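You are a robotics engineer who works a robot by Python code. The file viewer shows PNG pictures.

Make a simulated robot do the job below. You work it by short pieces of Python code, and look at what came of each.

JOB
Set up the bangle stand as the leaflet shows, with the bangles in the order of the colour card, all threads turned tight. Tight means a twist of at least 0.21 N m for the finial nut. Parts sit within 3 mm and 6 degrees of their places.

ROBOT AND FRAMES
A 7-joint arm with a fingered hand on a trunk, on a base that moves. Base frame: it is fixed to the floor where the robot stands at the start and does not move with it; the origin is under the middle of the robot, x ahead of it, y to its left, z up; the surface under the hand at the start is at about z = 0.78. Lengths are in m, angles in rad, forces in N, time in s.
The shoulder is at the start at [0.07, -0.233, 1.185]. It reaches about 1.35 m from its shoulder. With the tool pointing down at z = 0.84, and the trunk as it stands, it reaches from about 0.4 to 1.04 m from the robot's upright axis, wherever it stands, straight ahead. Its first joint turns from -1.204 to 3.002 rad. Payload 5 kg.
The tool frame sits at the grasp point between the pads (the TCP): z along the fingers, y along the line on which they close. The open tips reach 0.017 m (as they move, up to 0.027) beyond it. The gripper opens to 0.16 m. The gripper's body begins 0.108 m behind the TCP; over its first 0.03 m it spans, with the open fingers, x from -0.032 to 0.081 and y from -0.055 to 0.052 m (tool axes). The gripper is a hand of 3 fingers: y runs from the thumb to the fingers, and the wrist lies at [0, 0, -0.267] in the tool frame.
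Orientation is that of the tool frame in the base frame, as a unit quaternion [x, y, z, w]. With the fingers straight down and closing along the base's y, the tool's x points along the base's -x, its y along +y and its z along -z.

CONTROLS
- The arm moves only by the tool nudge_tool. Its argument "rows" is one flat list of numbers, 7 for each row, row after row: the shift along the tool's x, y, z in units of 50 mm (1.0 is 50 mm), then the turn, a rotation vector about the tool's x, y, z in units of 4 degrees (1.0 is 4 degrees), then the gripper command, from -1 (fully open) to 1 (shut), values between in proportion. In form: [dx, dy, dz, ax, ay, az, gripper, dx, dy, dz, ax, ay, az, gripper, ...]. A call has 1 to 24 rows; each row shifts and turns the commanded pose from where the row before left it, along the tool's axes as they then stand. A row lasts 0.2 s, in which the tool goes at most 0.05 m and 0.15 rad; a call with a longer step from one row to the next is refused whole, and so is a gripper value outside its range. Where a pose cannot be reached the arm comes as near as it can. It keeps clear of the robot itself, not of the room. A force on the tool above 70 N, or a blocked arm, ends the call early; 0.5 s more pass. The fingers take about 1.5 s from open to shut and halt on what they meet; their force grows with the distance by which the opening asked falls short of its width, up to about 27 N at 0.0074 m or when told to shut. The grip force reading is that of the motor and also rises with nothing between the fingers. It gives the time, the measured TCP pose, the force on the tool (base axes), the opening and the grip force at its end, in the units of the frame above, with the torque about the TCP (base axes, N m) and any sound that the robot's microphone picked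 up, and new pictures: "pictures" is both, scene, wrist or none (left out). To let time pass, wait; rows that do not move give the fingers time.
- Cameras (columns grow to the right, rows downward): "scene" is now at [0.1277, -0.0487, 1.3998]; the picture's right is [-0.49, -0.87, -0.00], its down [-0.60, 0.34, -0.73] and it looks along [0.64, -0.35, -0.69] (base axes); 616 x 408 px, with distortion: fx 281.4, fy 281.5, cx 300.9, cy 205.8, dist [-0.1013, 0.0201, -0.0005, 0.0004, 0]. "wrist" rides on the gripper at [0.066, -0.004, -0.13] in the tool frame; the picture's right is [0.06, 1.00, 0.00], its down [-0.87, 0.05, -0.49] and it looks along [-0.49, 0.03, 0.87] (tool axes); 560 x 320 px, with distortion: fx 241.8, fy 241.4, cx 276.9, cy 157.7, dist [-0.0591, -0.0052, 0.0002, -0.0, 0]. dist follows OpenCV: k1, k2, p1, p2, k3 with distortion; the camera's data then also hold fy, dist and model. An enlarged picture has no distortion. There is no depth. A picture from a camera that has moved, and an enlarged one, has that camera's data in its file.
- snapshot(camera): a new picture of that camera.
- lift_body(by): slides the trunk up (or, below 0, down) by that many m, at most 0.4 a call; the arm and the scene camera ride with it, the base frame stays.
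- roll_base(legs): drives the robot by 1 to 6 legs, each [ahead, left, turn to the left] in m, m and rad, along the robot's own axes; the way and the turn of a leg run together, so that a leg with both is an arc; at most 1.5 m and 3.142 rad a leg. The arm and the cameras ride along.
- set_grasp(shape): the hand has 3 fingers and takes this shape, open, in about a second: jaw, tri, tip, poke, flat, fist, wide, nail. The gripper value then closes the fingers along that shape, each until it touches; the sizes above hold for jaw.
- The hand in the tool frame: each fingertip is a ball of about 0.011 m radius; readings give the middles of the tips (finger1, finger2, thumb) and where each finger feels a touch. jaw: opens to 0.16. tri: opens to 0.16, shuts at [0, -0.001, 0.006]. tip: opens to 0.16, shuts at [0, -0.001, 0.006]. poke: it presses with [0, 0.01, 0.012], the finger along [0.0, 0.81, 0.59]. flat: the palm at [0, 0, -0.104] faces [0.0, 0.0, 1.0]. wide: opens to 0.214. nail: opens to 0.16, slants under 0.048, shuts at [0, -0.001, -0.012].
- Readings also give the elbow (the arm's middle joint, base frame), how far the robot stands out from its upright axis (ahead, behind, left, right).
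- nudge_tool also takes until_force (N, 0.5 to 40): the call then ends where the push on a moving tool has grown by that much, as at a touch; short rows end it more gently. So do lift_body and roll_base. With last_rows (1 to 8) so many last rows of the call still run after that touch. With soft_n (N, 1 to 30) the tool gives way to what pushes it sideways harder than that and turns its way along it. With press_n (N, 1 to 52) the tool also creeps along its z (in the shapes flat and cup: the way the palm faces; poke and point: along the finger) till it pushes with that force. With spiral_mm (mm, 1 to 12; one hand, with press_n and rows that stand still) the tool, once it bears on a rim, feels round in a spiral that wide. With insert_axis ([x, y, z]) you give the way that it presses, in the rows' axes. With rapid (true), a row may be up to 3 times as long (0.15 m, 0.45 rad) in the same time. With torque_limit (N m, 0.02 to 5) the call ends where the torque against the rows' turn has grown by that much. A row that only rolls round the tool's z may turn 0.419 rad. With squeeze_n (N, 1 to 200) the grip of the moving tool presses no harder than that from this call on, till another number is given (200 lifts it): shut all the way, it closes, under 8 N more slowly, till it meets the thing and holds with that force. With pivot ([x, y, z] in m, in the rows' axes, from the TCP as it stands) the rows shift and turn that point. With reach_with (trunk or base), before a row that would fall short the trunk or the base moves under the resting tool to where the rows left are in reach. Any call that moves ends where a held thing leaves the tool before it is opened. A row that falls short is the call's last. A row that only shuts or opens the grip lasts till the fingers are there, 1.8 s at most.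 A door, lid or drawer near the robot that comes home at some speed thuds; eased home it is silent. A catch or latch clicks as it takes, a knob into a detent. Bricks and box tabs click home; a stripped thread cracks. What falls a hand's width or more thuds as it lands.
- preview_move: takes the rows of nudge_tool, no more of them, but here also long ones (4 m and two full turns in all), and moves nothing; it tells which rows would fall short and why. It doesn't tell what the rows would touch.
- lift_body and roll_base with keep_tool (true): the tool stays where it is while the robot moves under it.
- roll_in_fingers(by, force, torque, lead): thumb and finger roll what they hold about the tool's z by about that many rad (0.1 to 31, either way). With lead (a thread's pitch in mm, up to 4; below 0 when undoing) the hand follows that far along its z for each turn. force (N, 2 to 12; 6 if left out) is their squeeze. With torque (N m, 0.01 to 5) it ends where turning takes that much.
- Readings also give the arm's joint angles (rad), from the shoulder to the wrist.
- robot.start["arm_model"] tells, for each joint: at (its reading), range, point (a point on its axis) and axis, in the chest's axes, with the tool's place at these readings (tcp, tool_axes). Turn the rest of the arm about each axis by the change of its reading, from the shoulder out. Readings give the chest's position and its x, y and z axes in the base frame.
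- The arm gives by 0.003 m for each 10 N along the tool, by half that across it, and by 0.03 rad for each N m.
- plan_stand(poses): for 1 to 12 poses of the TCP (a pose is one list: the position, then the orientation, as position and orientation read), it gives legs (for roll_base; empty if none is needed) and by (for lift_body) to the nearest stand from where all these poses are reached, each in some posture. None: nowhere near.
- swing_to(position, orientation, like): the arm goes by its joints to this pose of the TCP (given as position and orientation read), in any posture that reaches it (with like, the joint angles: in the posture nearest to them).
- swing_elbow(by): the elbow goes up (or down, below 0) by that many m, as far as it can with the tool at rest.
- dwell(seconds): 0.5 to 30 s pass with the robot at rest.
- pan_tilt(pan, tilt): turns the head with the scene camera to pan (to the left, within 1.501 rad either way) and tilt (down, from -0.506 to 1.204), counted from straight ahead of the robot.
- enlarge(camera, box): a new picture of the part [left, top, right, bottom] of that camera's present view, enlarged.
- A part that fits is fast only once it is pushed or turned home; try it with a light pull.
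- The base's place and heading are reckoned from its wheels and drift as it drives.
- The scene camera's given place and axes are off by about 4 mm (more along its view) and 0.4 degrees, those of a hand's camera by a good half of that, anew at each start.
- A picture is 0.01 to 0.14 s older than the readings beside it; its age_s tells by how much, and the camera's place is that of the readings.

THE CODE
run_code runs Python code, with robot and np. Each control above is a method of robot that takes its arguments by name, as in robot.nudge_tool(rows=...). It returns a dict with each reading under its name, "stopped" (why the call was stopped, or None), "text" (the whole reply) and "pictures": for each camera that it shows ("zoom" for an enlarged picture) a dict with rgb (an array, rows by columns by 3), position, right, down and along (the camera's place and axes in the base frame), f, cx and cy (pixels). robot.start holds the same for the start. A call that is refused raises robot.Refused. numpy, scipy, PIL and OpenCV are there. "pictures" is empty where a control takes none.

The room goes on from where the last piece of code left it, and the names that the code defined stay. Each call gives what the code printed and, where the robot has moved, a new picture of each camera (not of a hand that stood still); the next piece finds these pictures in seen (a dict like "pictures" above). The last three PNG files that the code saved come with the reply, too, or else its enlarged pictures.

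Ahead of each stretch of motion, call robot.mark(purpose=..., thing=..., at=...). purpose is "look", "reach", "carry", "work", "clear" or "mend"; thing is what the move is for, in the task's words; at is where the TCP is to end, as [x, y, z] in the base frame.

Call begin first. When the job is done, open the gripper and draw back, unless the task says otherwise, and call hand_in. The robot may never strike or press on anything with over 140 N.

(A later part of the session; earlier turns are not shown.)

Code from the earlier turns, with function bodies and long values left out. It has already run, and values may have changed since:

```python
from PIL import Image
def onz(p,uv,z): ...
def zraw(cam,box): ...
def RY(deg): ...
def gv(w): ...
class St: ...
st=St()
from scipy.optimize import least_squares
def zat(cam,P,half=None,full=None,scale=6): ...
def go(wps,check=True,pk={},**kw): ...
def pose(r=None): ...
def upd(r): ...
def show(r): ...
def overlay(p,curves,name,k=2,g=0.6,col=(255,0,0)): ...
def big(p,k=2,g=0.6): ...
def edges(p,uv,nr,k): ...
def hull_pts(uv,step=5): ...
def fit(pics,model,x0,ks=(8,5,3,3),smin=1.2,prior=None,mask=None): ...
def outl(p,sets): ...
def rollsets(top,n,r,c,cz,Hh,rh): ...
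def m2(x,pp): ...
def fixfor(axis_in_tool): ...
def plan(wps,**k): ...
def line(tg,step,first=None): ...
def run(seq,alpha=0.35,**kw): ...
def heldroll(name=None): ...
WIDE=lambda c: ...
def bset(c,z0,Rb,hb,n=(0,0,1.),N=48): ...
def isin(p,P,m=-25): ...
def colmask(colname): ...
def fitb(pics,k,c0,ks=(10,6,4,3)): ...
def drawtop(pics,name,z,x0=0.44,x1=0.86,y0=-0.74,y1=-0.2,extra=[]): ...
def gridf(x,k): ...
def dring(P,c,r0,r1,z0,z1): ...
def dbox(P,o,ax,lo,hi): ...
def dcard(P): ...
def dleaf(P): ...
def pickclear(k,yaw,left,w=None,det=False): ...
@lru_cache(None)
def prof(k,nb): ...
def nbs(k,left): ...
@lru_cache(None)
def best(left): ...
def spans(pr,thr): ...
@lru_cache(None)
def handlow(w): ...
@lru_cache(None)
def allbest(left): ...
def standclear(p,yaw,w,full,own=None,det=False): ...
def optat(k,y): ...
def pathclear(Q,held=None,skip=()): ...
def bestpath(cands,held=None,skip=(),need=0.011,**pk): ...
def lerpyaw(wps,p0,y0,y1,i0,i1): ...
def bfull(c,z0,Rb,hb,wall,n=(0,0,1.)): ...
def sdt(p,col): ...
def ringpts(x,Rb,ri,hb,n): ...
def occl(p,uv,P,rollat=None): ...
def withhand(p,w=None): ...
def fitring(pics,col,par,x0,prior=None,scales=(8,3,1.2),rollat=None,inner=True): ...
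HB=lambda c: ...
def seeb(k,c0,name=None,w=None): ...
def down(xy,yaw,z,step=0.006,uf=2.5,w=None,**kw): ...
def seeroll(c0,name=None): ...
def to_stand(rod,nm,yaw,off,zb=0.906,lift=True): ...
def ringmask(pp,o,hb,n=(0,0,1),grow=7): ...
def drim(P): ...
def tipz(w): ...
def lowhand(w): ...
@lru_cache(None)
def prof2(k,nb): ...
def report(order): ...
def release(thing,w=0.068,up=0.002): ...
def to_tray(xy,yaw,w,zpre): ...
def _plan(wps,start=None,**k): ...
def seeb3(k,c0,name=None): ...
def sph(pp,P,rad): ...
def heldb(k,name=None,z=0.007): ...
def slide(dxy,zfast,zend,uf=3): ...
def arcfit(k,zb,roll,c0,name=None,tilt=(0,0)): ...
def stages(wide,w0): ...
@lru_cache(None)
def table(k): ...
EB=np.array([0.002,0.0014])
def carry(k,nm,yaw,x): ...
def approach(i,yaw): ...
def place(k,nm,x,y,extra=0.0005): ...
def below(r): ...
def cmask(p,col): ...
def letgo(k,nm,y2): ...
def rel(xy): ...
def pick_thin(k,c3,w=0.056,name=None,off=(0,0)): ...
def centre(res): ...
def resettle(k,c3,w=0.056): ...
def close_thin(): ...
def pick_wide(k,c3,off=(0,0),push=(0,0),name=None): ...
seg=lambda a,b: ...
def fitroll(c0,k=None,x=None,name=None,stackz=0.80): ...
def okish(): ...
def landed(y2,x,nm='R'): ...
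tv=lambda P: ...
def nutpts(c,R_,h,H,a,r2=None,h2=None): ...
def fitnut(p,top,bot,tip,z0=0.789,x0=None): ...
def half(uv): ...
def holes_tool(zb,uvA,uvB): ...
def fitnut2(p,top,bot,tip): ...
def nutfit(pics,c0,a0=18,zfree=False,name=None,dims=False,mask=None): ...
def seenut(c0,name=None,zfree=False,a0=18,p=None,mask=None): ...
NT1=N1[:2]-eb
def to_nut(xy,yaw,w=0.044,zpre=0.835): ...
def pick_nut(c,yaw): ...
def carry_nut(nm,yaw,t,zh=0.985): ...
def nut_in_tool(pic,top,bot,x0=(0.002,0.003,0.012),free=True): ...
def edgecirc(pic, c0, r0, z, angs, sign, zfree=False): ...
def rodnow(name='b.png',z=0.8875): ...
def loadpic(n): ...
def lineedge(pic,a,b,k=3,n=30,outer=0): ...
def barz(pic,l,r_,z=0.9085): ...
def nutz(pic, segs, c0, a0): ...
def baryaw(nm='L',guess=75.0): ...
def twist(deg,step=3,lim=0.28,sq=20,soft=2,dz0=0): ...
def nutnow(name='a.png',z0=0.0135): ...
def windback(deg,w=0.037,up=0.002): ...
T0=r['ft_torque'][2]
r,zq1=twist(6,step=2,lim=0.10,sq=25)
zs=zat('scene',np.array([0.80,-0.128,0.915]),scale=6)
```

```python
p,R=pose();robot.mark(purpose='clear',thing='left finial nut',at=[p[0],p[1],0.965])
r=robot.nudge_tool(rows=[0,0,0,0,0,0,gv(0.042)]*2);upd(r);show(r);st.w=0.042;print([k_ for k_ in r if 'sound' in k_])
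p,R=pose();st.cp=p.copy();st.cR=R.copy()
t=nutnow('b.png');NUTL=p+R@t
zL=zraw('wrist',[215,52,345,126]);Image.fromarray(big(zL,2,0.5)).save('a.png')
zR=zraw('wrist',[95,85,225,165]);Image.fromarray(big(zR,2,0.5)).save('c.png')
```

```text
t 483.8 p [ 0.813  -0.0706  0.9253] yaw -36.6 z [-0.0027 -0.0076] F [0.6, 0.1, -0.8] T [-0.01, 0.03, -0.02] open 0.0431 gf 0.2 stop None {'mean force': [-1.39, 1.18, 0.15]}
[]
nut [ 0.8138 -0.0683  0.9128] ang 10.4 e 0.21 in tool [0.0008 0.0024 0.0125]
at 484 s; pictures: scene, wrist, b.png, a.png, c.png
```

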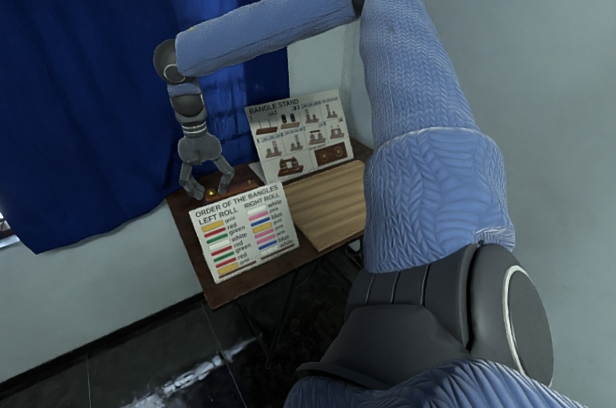

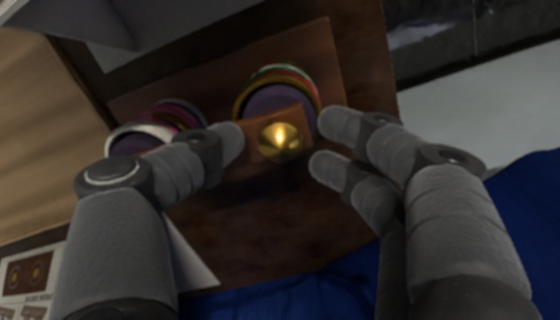

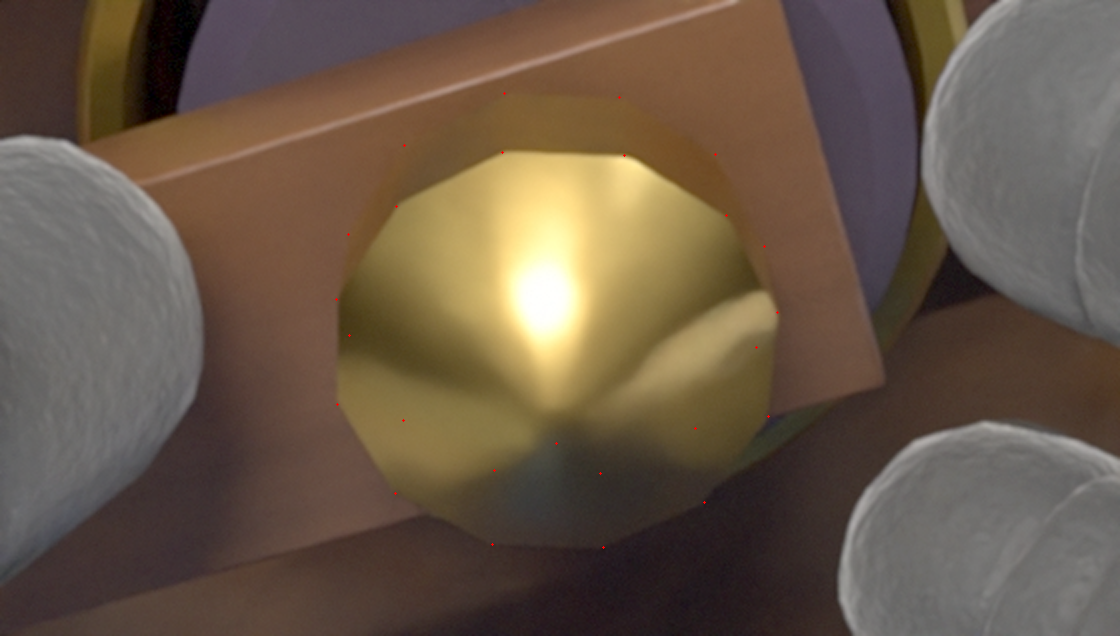

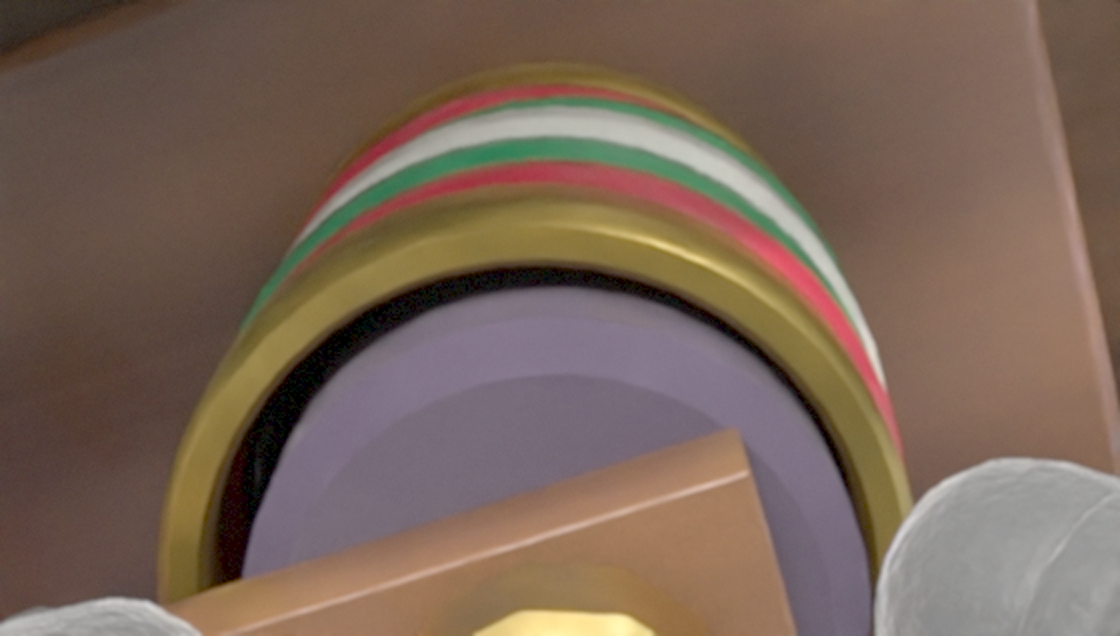

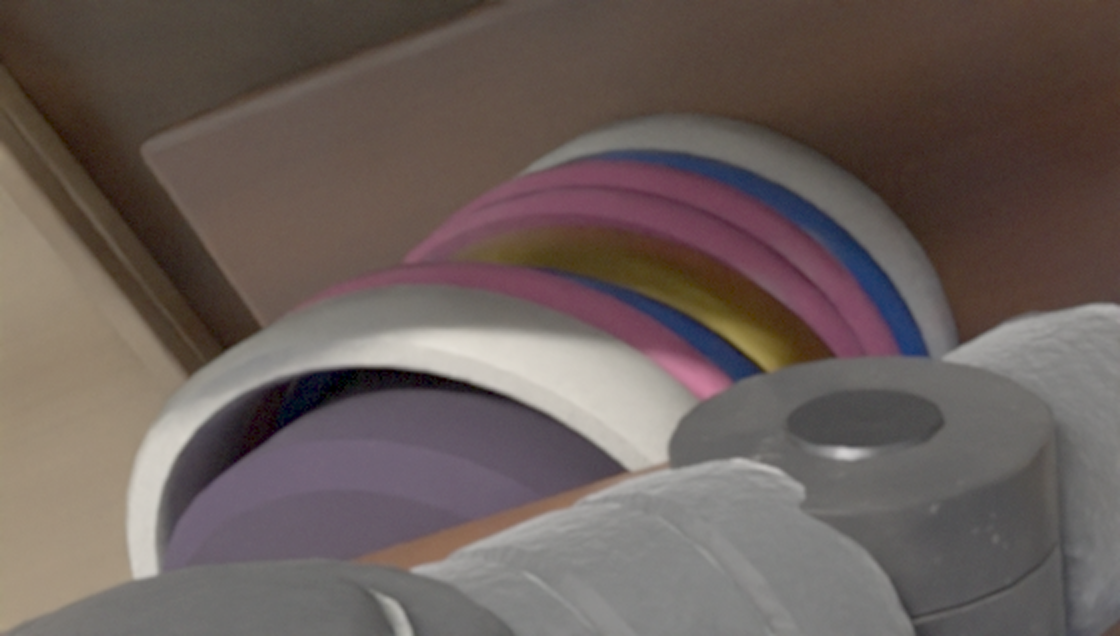

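```python
def circ3(pic,pts,z):
    P=onz(pic,half(pts),z);s=least_squares(lambda x:np.linalg.norm(P[:,:2]-x[:2],axis=1)-x[2],[*P[:,:2].mean(0),0.03],x_scale=0.001);return s.x
UV=np.array([[np.cos(np.radians(-15)),np.sin(np.radians(-15))],[np.cos(np.radians(75)),np.sin(np.radians(75))]])
zw=zraw('wrist',[205,52,355,170]);Image.fromarray(big(zw,2,0.5)).save('a.png')
cam=143.4
angs2=cam+np.arange(-85,86,4)
for z in (0.8855,0.8875):
    e,m,P=edgecirc(zL,NUTL[:2]-UV[1]*0.002,0.030,z,angs2,1);print('ring inner',z,UV@(e[:2]-NUTL[:2]),e[2],m)
overlay(zL,[P],'b.png',g=0.5)
for z in (0.8945,0.8965):
    e=circ3(zL,[(330,500),(400,420),(480,383),(560,374),(650,388),(720,425),(800,520),(828,600)],z);print('roll top',z,UV@(e[:2]-NUTL[:2]),e[2])
for z in (0.8915,0.8935):
    e=circ3(zL,[(245,575),(275,490),(340,405),(440,340),(550,318),(680,345),(790,430),(850,520),(870,600)],z);print('roll chamfer',z,UV@(e[:2]-NUTL[:2]),e[2])
```

```text
ring inner 0.8855 [ 0.0003 -0.0024] 0.030298083298858514 0.00021459828931425645
ring inner 0.8875 [-0.0004 -0.0022] 0.029970775902184006 0.0001926341889508347
roll top 0.8945 [-0.0001 -0.0003] 0.02274302699472925
roll top 0.8965 [-0.0009 -0.    ] 0.022460855444098274
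roll chamfer 0.8915 [ 0.0006 -0.0009] 0.026984278717394106
roll chamfer 0.8935 [-0.0001 -0.0006] 0.026655602971689805
at 484 s; pictures: a.png, b.png
```

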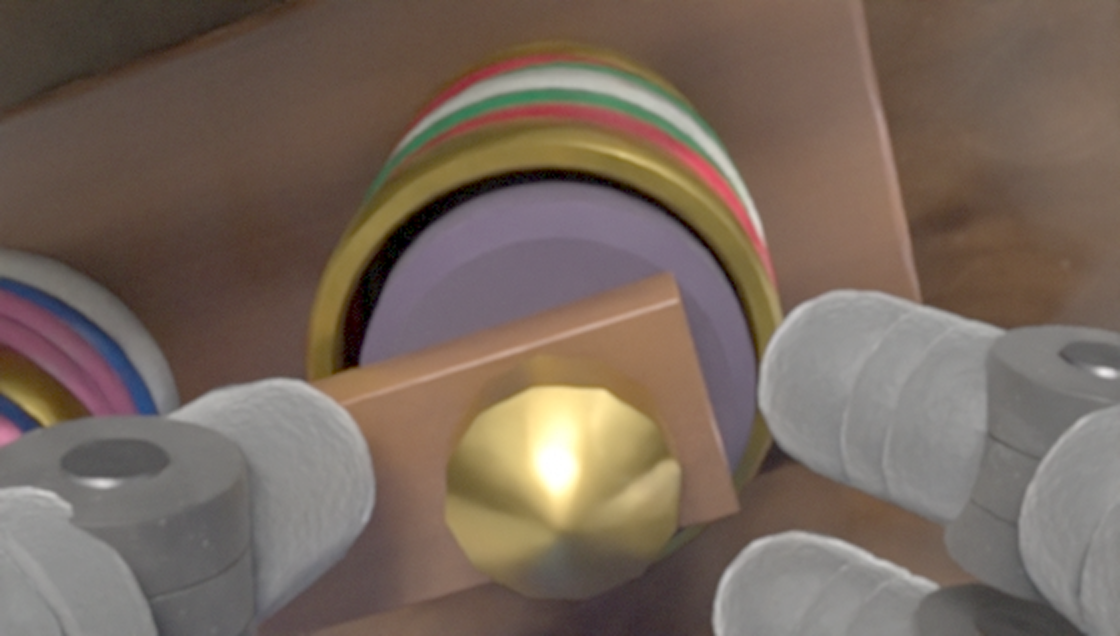

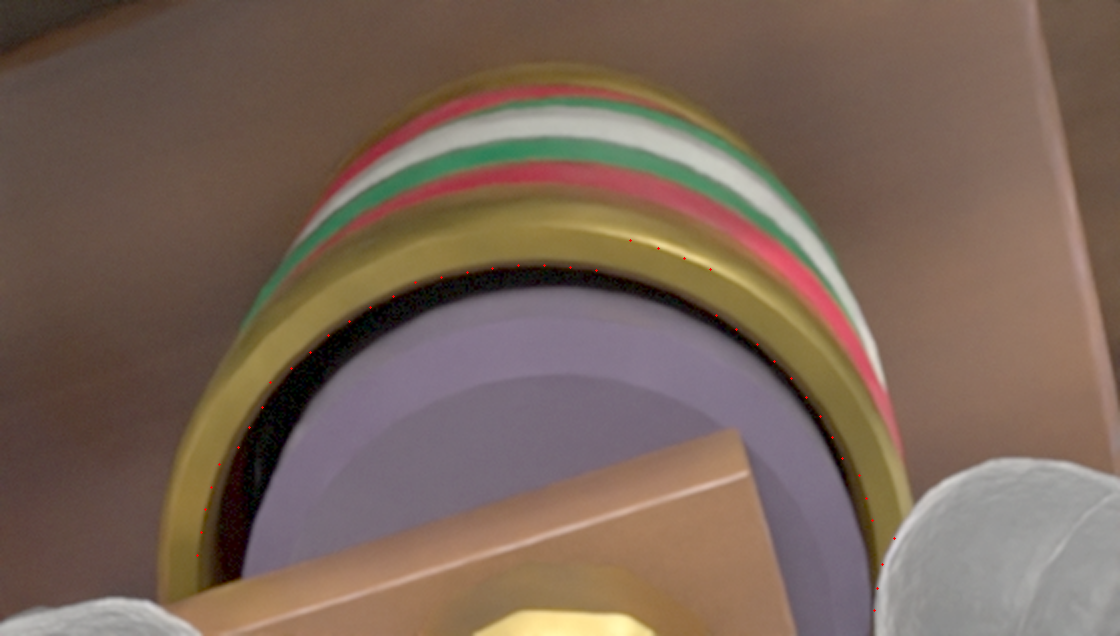

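```python
_dring=dring
wps=to_nut(NT1,93.6,w=0.042)
seq,Q=plan(wps);print(len(seq),Q[:6].round(3))
r=go(wps);print(r['fingertips'])
p,R=pose()
def seenut2(xy,name='a.png'):
    p,R=pose();c,ang=seenut(np.r_[xy,0.7935],name=name);c_,ang=seenut(c,zfree=True);print('in tool',R.T@(c-p),R.T@(c_-p));return c,c_
c,c_=seenut2(NT1+(R@np.r_[EB,0])[:2])
```

```text
path {'card': 37, 'leaf': 144, 'R': 18, 'L': 20} 21 rows 0.66
[array([ 0.813, -0.071,  0.965]), array([ 0.75 , -0.31 ,  0.953]), array([ 0.494, -0.573,  0.87 ]), array([ 0.494, -0.573,  0.835])]
z over right rod [array([ 0.792, -0.151,  0.961]), array([ 0.782, -0.187,  0.959]), array([ 0.773, -0.223,  0.957])]
21 [[  0.813  -0.071   0.939 -36.584   0.042]
 [  0.81   -0.081   0.963 -34.322   0.042]
 [  0.801  -0.115   0.963 -26.998   0.042]
 [  0.792  -0.151   0.961 -19.233   0.042]
 [  0.782  -0.187   0.959 -11.469   0.042]
 [  0.773  -0.223   0.957  -3.704   0.042]]
21 rows; err [-0.0015  0.0024 -0.0008] t 488.4 p [ 0.4923 -0.5702  0.8342] yaw 93.1 z [0.0055 0.0033] F [0.0, 0.3, -0.1] T [-0.02, -0.01, -0.01] open 0.0428 gf 0.0 stop None {}
[[0.0152, 0.0319, 0.0062], [-0.0143, 0.0312, 0.0059], [-0.0002, -0.0334, 0.0036]]
nut [ 0.495  -0.5762  0.7935] ang 19.6 e 0.27 
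nut [ 0.495  -0.576   0.7929] ang 18.5 e 0.13 
in tool [ 0.0063 -0.0022  0.0406] [ 0.006  -0.0022  0.0412]
at 488 s; pictures: scene, wrist, a.png
```

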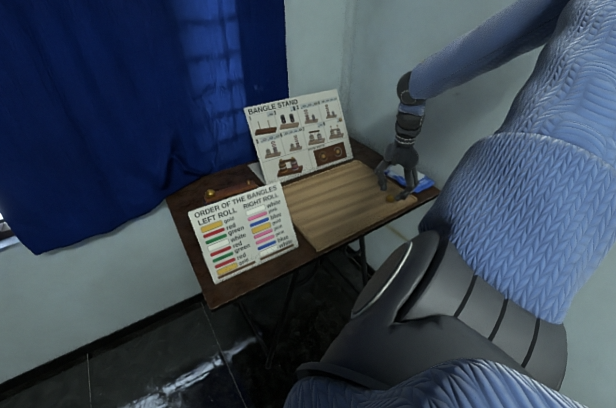

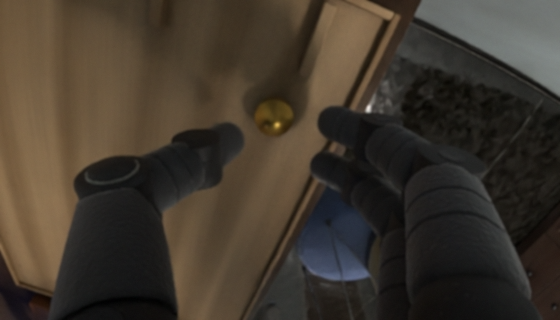

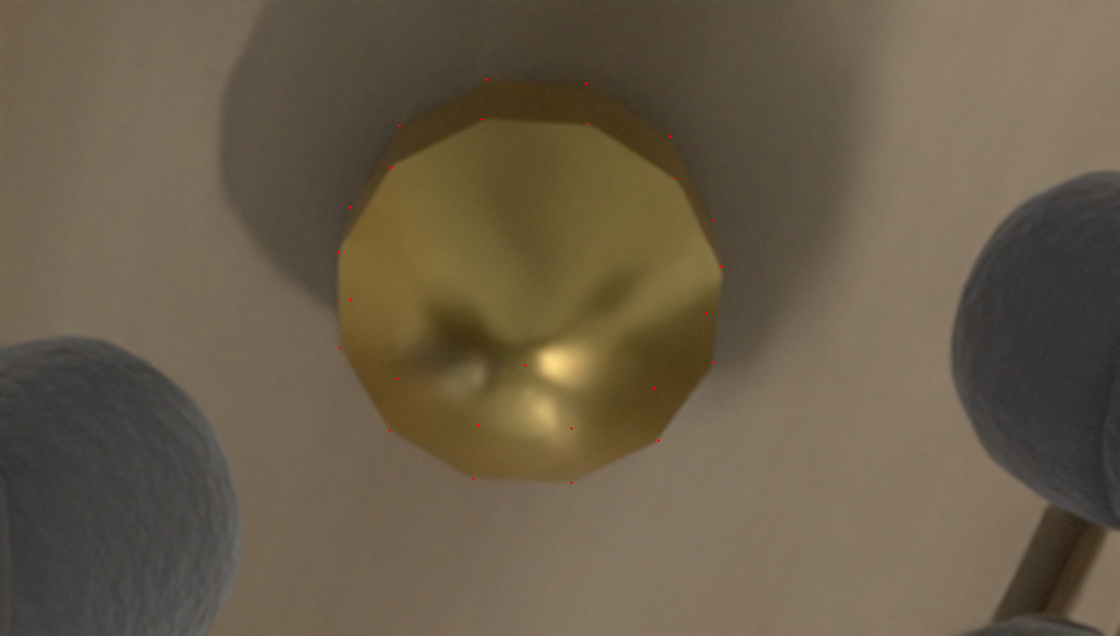

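```python
p,R=pose();ETNUT=np.array([0.0018,0.0022,0]);Rt=RY(93.6);st.yawhint=93.6
tgt=rel(c_[:2]-(R@ETNUT)[:2]);z0=st.cp[2];D=0.0412-0.0135+0.5*(z0-p[2]);print(tgt,st.cp,p)
r=run([(np.r_[tgt,z0-D*f],Rt,w) for f,w in ((0.12,0.042),(0.45,0.040),(0.8,0.038),(1,0.036))],alpha=0,squeeze_n=8);show(r)
t=nutnow()
```

```text
[ 0.4974 -0.5746] [ 0.4933 -0.5718  0.8347] [ 0.4923 -0.5702  0.8342]
t 489.8 p [ 0.4959 -0.5726  0.8069] yaw 93.7 z [0.0032 0.0035] F [-0.1, -0.1, -0.3] T [-0.01, 0.01, -0.02] open 0.0359 gf 0.0 stop None {}
nut [ 0.4946 -0.5761  0.7932] ang 18.6 e 0.05 in tool [0.0035 0.0015 0.0137]
at 490 s; pictures: scene, wrist, a.png
```

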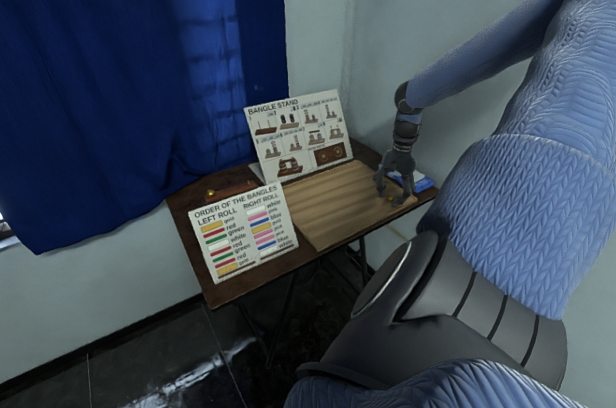

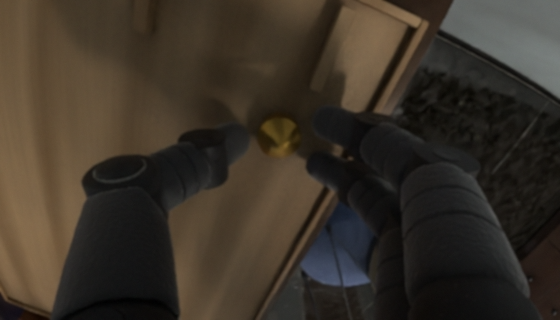

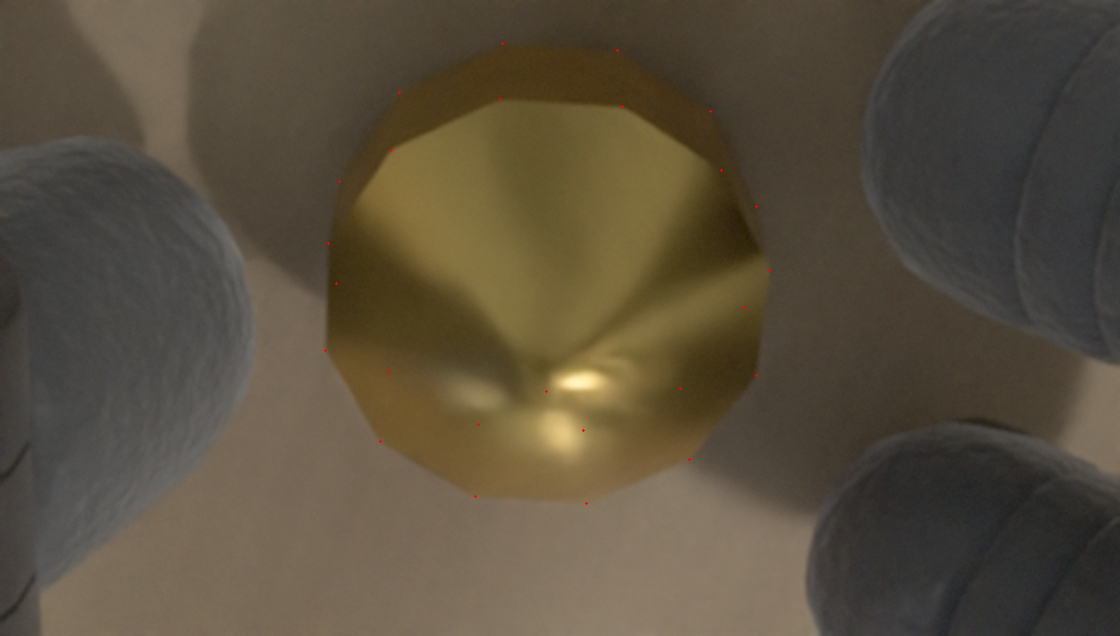

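```python
p,R=pose()
r=run([(st.cp+R@[0.0008,0,0.0007],RY(93.6),0.03)],alpha=0,squeeze_n=8)
r=robot.nudge_tool(rows=[0,0,0,0,0,0,1]*2,squeeze_n=8);upd(r);show(r);st.w=0;print(r['fingertips'],below(r))
t=nutnow()
okn=all(b is not None and b<0.002 for b in below(r)) and r['grasp_force']>4
print(okn)
if okn:
    r=carry_nut('R',205,t)
    zn=zraw('wrist',[225,85,335,175]);Image.fromarray(big(zn,2,0.55)).save('b.png')
    t=nutnow()
```

```text
t 491.9 p [ 0.4955 -0.5738  0.8054] yaw 93.7 z [0.0044 0.0023] F [0.2, -0.9, 0.3] T [-0.03, 0.06, 0.02] open 0.0182 gf 5.4 stop None {'mean force': [0.0, 0.03, 0.36], 'touch': [[0.0091, 0.0156, 0.0063], [-0.0074, 0.013, 0.0058], [0.0002, -0.0102, 0.0041]]}
[[0.0147, 0.0219, 0.0069], [-0.0143, 0.0192, 0.0058], [0.0, -0.0201, 0.0055]] [-0.0006, 0.0, -0.0014]
nut [ 0.4902 -0.5767  0.7925] ang 21.3 e 0.27 in tool [0.0025 0.0054 0.0128]
True
path {'card': 30, 'leaf': 154, 'L': 93, 'R': 44} 19 rows 0.55
[array([ 0.497, -0.575,  0.818]), array([ 0.497, -0.575,  0.88 ]), array([ 0.782, -0.182,  0.993]), array([ 0.782, -0.182,  0.985])]
20 rows; err [ 0.     -0.0009 -0.0031] t 496.4 p [ 0.7821 -0.1828  0.9819] yaw 204.7 z [0.     0.0094] F [0.0, -1.0, -0.3] T [0.02, 0.01, 0.01] open 0.0183 gf 7.4 stop None {'touch': [[0.0105, 0.0143, 0.0055], [-0.0096, 0.0136, 0.0045], [0.0004, -0.0098, 0.0046]]}
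[[0.0145, 0.0209, 0.0058], [-0.0152, 0.019, 0.0057], [-0.0005, -0.0201, 0.0056]]
nut [ 0.7863 -0.1855  0.9706] ang 18.3 e 0.31 in tool [0.0026 0.0043 0.0113]
at 496 s; pictures: scene, wrist, b.png, a.png
```

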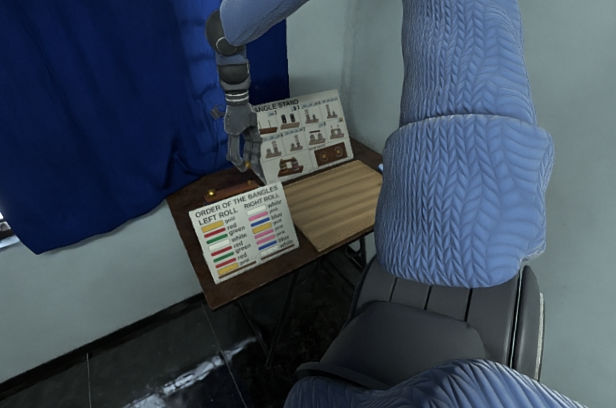

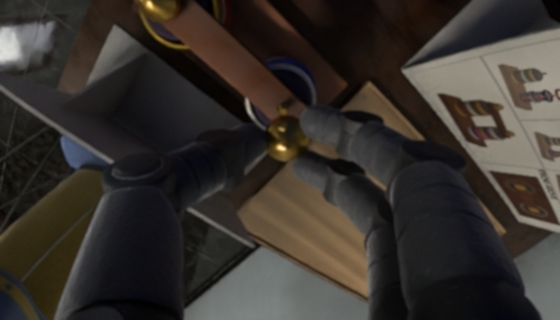

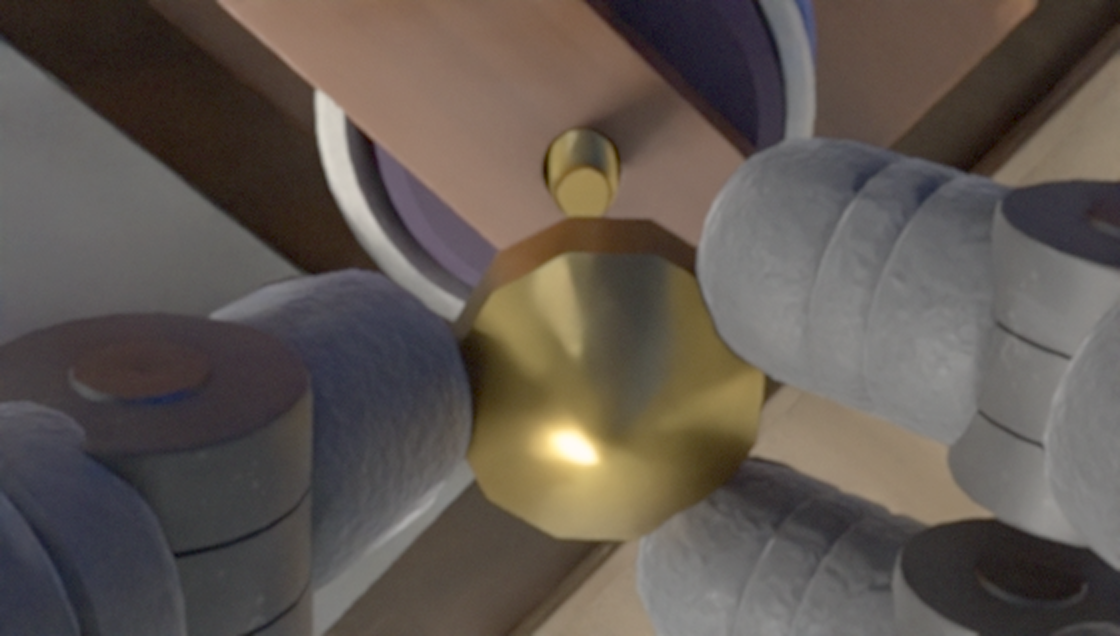

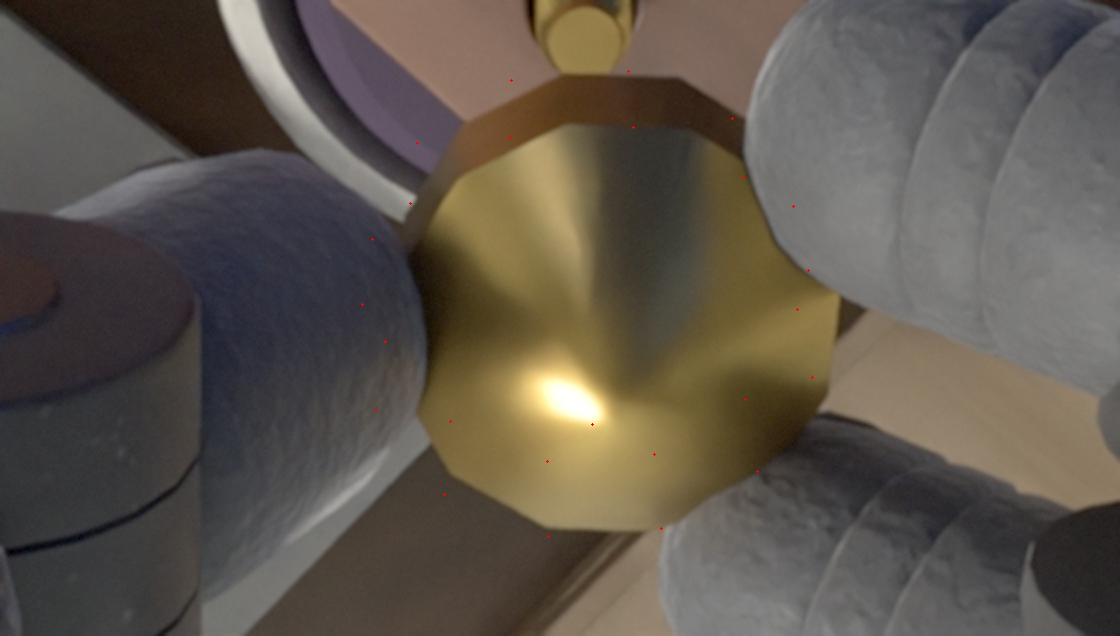

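```python
TOPV=[(568,251),(657,255),(491,288),(765,378),(757,452),(632,542),(555,540),(491,503)];BOTV=[(567,217),(648,220),(497,250)]
xn=nut_in_tool(zn,TOPV,BOTV,x0=(0.002,0.005,0.013));xn0=nut_in_tool(zn,TOPV,BOTV,x0=(0.002,0.005,0.013),free=False)
p,R=pose()
xq=nutz(zn,[(0,(497,250),(567,217)),(0,(567,217),(648,220)),(1,(491,288),(568,251)),(1,(568,251),(657,255)),(1,(765,378),(757,452)),(1,(632,542),(555,540)),(1,(555,540),(491,503))],p+R@xn0[:3],0);print('auto',R.T@(xq[:3]-p))
zref=zraw('wrist',[220,50,350,124]);Image.fromarray(big(zref,2,0.55)).save('a.png')
RODREF=onz(zn,half([584,193]),0.9213);print('rod',R.T@(RODREF-p),RODREF,'hole',R.T@(onz(zn,half([582,168]),0.9085)-p))
print('tip dia',np.linalg.norm(np.diff(onz(zn,half([(557,192),(611,194)]),0.9213),axis=0)))
angs=24.7+np.r_[np.arange(-85,-5,4),np.arange(75,125,4)]
for z in (0.8875,):
    e0,m0,P0=edgecirc(zref,RODREF,0.0305,z,angs,1);print(e0,m0)
overlay(zref,[P0],'a.png');pref,Rref=p,R
```

```text
nut [0.0025 0.0058 0.0112] ang 13.8 tilt [-1.1751 -2.0497] rms 1.11
nut [0.003  0.0056 0.0107] ang 13.9 tilt [-0.0076 -0.0147] rms 1.31
[ 0.7871 -0.1869  0.9702] 1.339000870930484
auto [0.0027 0.0059 0.0116]
rod [0.0018 0.0054 0.0606] [ 0.786  -0.1864  0.9213] hole [0.0006 0.0056 0.0733]
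tip dia 0.006329752720438757
[ 0.7839 -0.1852  0.0298] 5.479671730497862e-05
at 496 s; pictures: a.png
```

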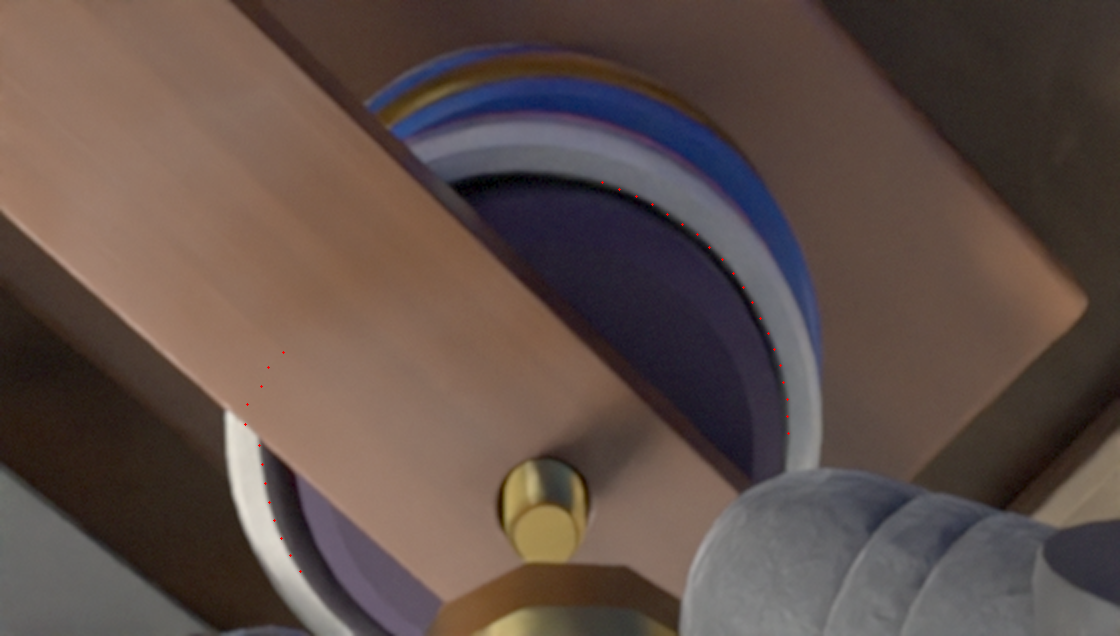

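```python
tg=np.array([0.7814,-0.1823]);q=st.cp.copy();st.yawhint=205
r=run([(np.r_[q[:2]+(tg-q[:2])*f,z],RY(205),0) for f,z in ((0.4,0.979),(0.85,0.968),(1,0.957),(1,0.947),(1,0.9425))],alpha=0);show(r)
angs=24.7+np.r_[np.arange(-66,10,3),np.arange(92,104,2)]
e0,m0,P0=edgecirc(zref,RODREF,0.0305,0.8875,angs,1);print(e0,m0)
def rodnowR():
    zn=zraw('wrist',[200,62,370,162]);e1,m1,P1=edgecirc(zn,np.r_[e0[:2],0],0.0300,0.8875,angs,1);p,R=pose();overlay(zn,[P1],'b.png')
    s=least_squares(lambda x:np.linalg.norm(P1[:,:2]-x[:2],axis=1)-e0[2],e1[:2],loss='cauchy',f_scale=0.0002,x_scale=0.001)
    print(e1,m1,s.x);rod=np.r_[RODREF[:2]+s.x-e0[:2],0.9213];t=R.T@(rod-p);print('rod in tool',t);return zn,t
zn,tr=rodnowR()
```

```text
t 497.8 p [ 0.7801 -0.1819  0.9418] yaw 205.1 z [0.0032 0.0011] F [-0.5, -0.4, -0.5] T [0.01, 0.01, -0.01] open 0.0183 gf 8.0 stop None {'touch': [[0.0104, 0.0152, 0.0055], [-0.009, 0.013, 0.0053], [0.0004, -0.0105, 0.0044]]}
[ 0.7839 -0.1852  0.0298] 5.719274784496062e-05
[ 0.7834 -0.1863  0.0299] 4.9288562709342426e-05 [ 0.7835 -0.1863]
rod in tool [0.0026 0.0074 0.0205]
at 498 s; pictures: scene, wrist, b.png
```

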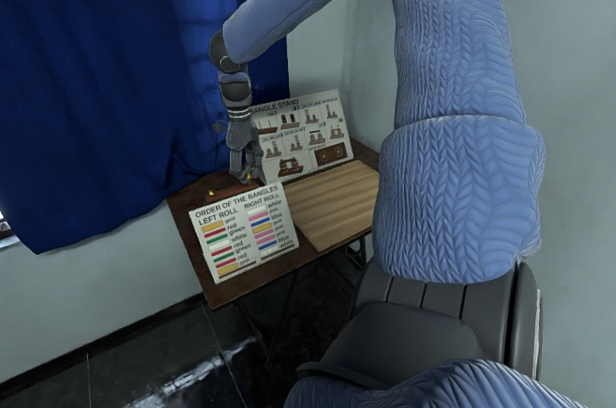

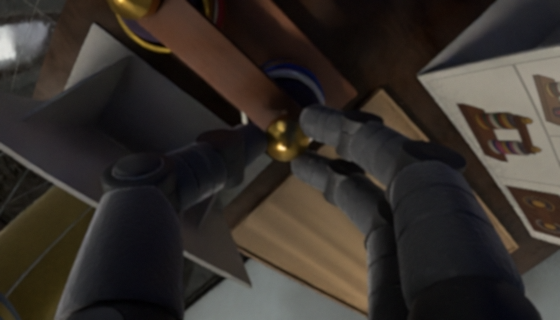

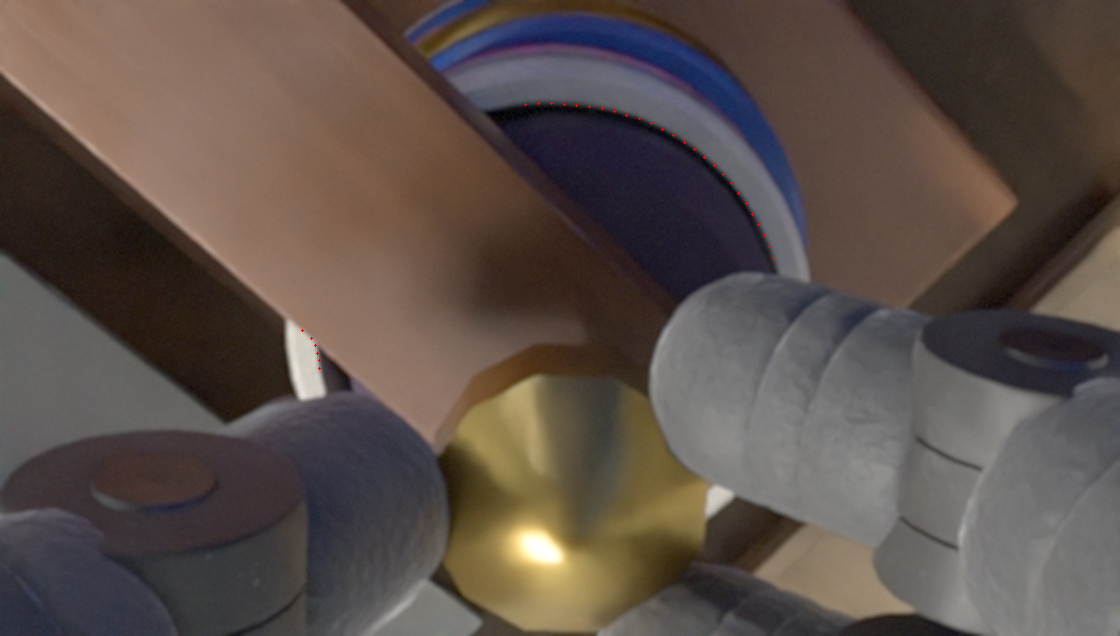

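```python
p,R=pose();q=st.cp.copy();q[:2]+=(R@np.r_[0.0001,0.0009,0])[:2]
Z=[0.941,0.9395,0.938,0.936,0.9345,0.933,0.931,0.929,0.927]
r=run([(np.r_[q[:2],z],RY(205),0) for z in Z],alpha=0,until_force=3,soft_n=1.5);show(r);print(r['joint angles'])
zn,tr=rodnowR()
```

```text
t 500.1 p [ 0.7818 -0.1826  0.9299] yaw 205.2 z [0.0055 0.0013] F [-0.6, -0.5, 0.8] T [0.02, 0.0, 0.03] open 0.018 gf 7.8 stop stopped in row 9: the force on the tool changed by as much as was asked; the commanded pose now lies on the row's line, as far along as the tool got {'touch': [[0.0093, 0.0159, 0.0059], [-0.009, 0.0128, 0.0054], [-0.0001, -0.0088, 0.0054]]}
[-0.454, 2.368, 0.038, 1.936, -0.805, 0.463, -2.63]
[ 0.7841 -0.186   0.0302] 6.455072969755588e-05 [ 0.7845 -0.1858]
rod in tool [0.0024 0.006  0.0086]
at 500 s; pictures: scene, wrist, b.png
```

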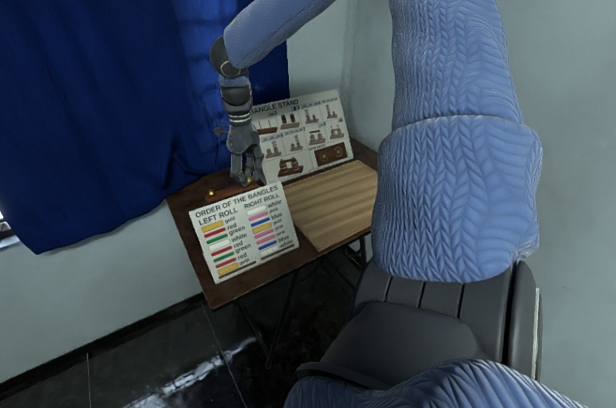

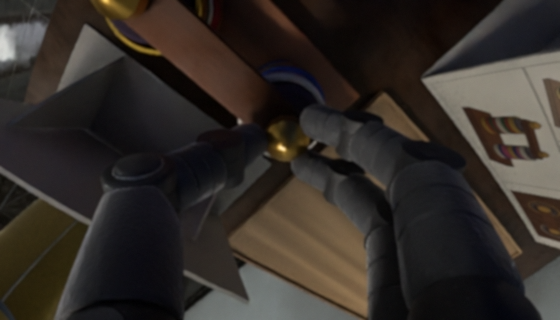

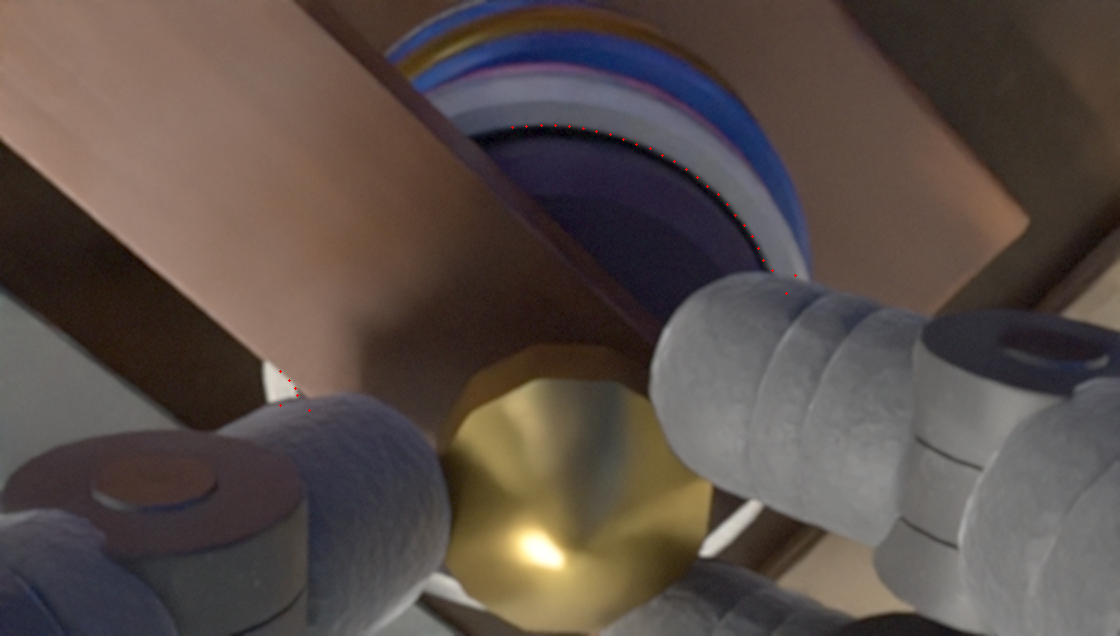

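```python
D=[standclear(np.r_[pose()[0][:2],0.924],yy,0.04,['L','R'],'R',True) for yy in range(-110,216,10)];print({a:round(min(d[a] for d in D)*1000) for a in D[0]})
assert min(min(d.values()) for d in D)>0.02
robot.mark(purpose='work',thing='right finial nut',at=[0.7843,-0.1853,0.925])
def stroke(deg,lim=0.13,sq=10,soft=2,pivot=None,vmax=16):
    n=3
    while True:
        prof=np.minimum(1,np.minimum(np.arange(1,n+1),np.arange(n,0,-1))/2.5);prof=prof/prof.sum()*deg
        if prof.max()<=vmax: break
        n+=1
    rows=[]
    for a in prof: rows+=[0,0,0.00125*a/360/0.05,0,0,a/4,1]
    kw=dict(pivot=list(pivot)) if pivot is not None else {}
    r=robot.nudge_tool(rows=rows,torque_limit=lim,squeeze_n=sq,soft_n=soft,**kw);upd(r);show(r);print(r['fingertips'],r['joint angles'][-1])
    z=zraw('wrist',[195,80,365,180]);Image.fromarray(big(z,2,0.55)).save('b.png');return r
r=stroke(300,pivot=(0.0004,0.004,0),sq=8)
zs=zat('scene',np.array([0.80,-0.128,0.915]),scale=6);Image.fromarray(big(zs,2,0.6)).save('c.png')
```

```text
{'card': 19, 'leaf': 122, 'L': 39}
Traceback (most recent call last):
  File "code180", line 2, in <module>
    assert min(min(d.values()) for d in D)>0.02
           ^^^^^^^^^^^^^^^^^^^^^^^^^^^^^^^^^^^^
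AssertionError
at 500 s; pictures: none, as the robot has not moved
```

```python
robot.mark(purpose='work',thing='right finial nut',at=[0.7843,-0.1853,0.925])
def stroke(deg,lim=0.13,sq=10,soft=2,pivot=None,vmax=16):
    n=3
    while True:
        prof=np.minimum(1,np.minimum(np.arange(1,n+1),np.arange(n,0,-1))/2.5);prof=prof/prof.sum()*deg
        if prof.max()<=vmax: break
        n+=1
    rows=[]
    for a in prof: rows+=[0,0,0.00125*a/360/0.05,0,0,a/4,1]
    kw=dict(pivot=list(pivot)) if pivot is not None else {}
    r=robot.nudge_tool(rows=rows,torque_limit=lim,squeeze_n=sq,soft_n=soft,**kw);upd(r);show(r);print(r['fingertips'],r['joint angles'][-1])
    z=zraw('wrist',[195,80,365,180]);Image.fromarray(big(z,2,0.55)).save('b.png');return r
r=stroke(300,pivot=(0.0004,0.004,0),sq=8)
zs=zat('scene',np.array([0.80,-0.128,0.915]),scale=6);Image.fromarray(big(zs,2,0.6)).save('c.png')
```

```text
t 505.1 p [ 0.7808 -0.1868  0.9285] yaw 264.9 z [0.0024 0.0066] F [-3.6, -2.5, -0.1] T [0.01, 0.0, 0.04] open 0.0188 gf 8.1 stop None {'touch': [[0.0088, 0.015, 0.0061], [-0.0109, 0.0128, 0.0045], [-0.0004, -0.0103, 0.005]]}
[[0.0155, 0.0213, 0.0053], [-0.0152, 0.019, 0.0057], [0.0005, -0.0188, 0.0044]] 2.47
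at 505 s; pictures: scene, wrist, b.png, c.png
```

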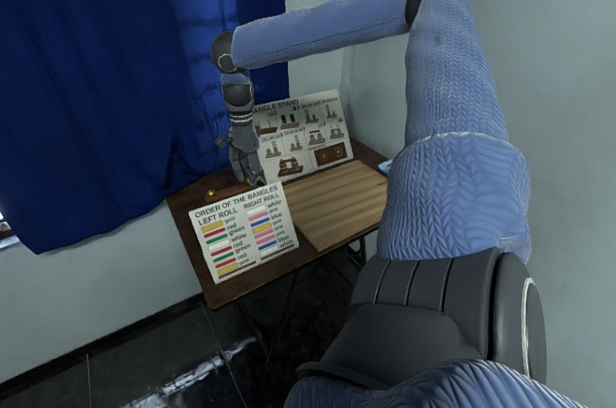

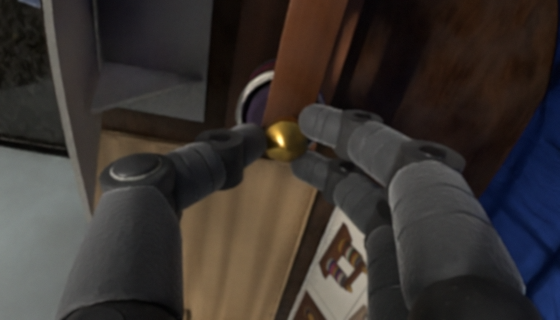

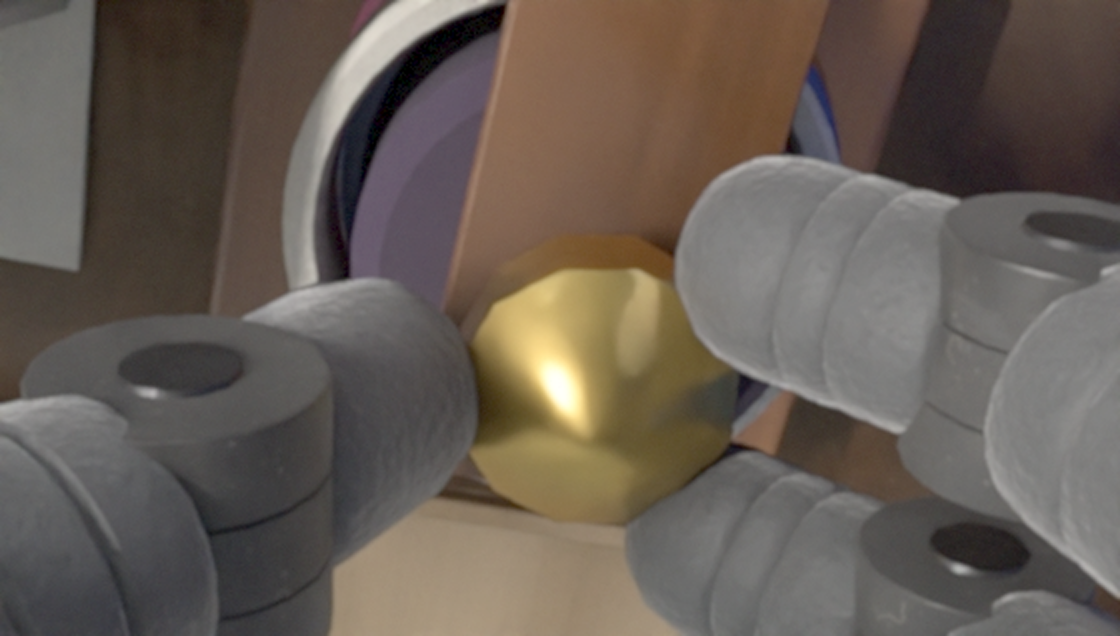

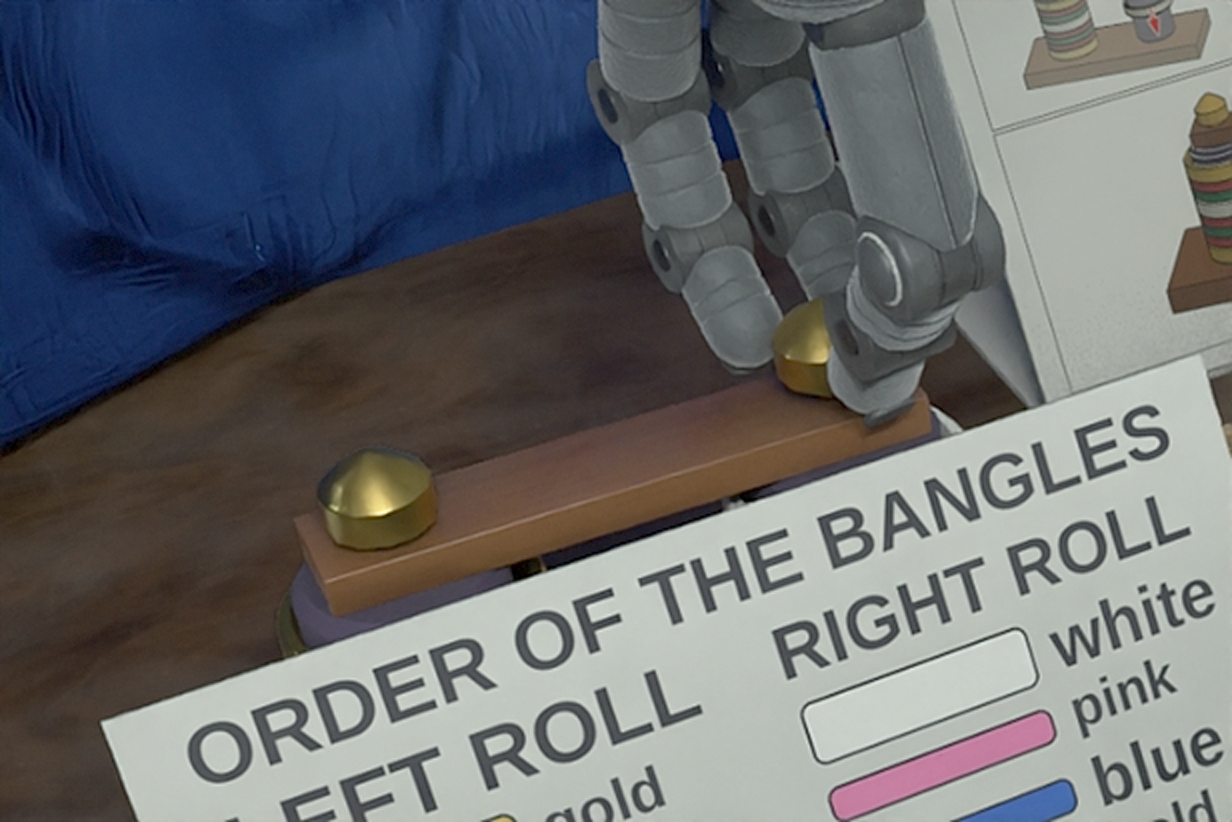

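```python
def windback(deg,w=0.037,up=0.0015,shift=(0,0),dz=0):
    n=3
    while True:
        prof=np.sin(np.linspace(0,np.pi,n+2)[1:-1])**0.5;prof=prof/prof.sum()*deg
        if prof.max()<=23.9: break
        n+=1
    rows=[0,0,0,0,0,0,gv(w),shift[0]/0.05,shift[1]/0.05,-up/0.05,0,0,0,gv(w)]
    for i,a in enumerate(prof): rows+=[0,0,((up+dz)/2/0.05 if i>=len(prof)-2 else 0),0,0,-a/4,gv(w)]
    r=robot.nudge_tool(rows=rows);upd(r);show(r);st.w=w;print(r['joint angles']);return r
r=windback(300,shift=(0,0.003),up=0.0)
t=nutnow()
```

```text
t 510.1 p [ 0.784  -0.1869  0.9268] yaw 205.4 z [0.0047 0.0043] F [0.4, -0.3, 0.0] T [0.03, 0.02, -0.03] open 0.0378 gf 0.1 stop None {}
[-0.456, 2.372, 0.026, 1.927, -0.791, 0.466, -2.639]
nut [ 0.7859 -0.1874  0.9155] ang 13.0 e 0.19 in tool [0.0014 0.0013 0.0113]
at 510 s; pictures: scene, wrist, a.png
```

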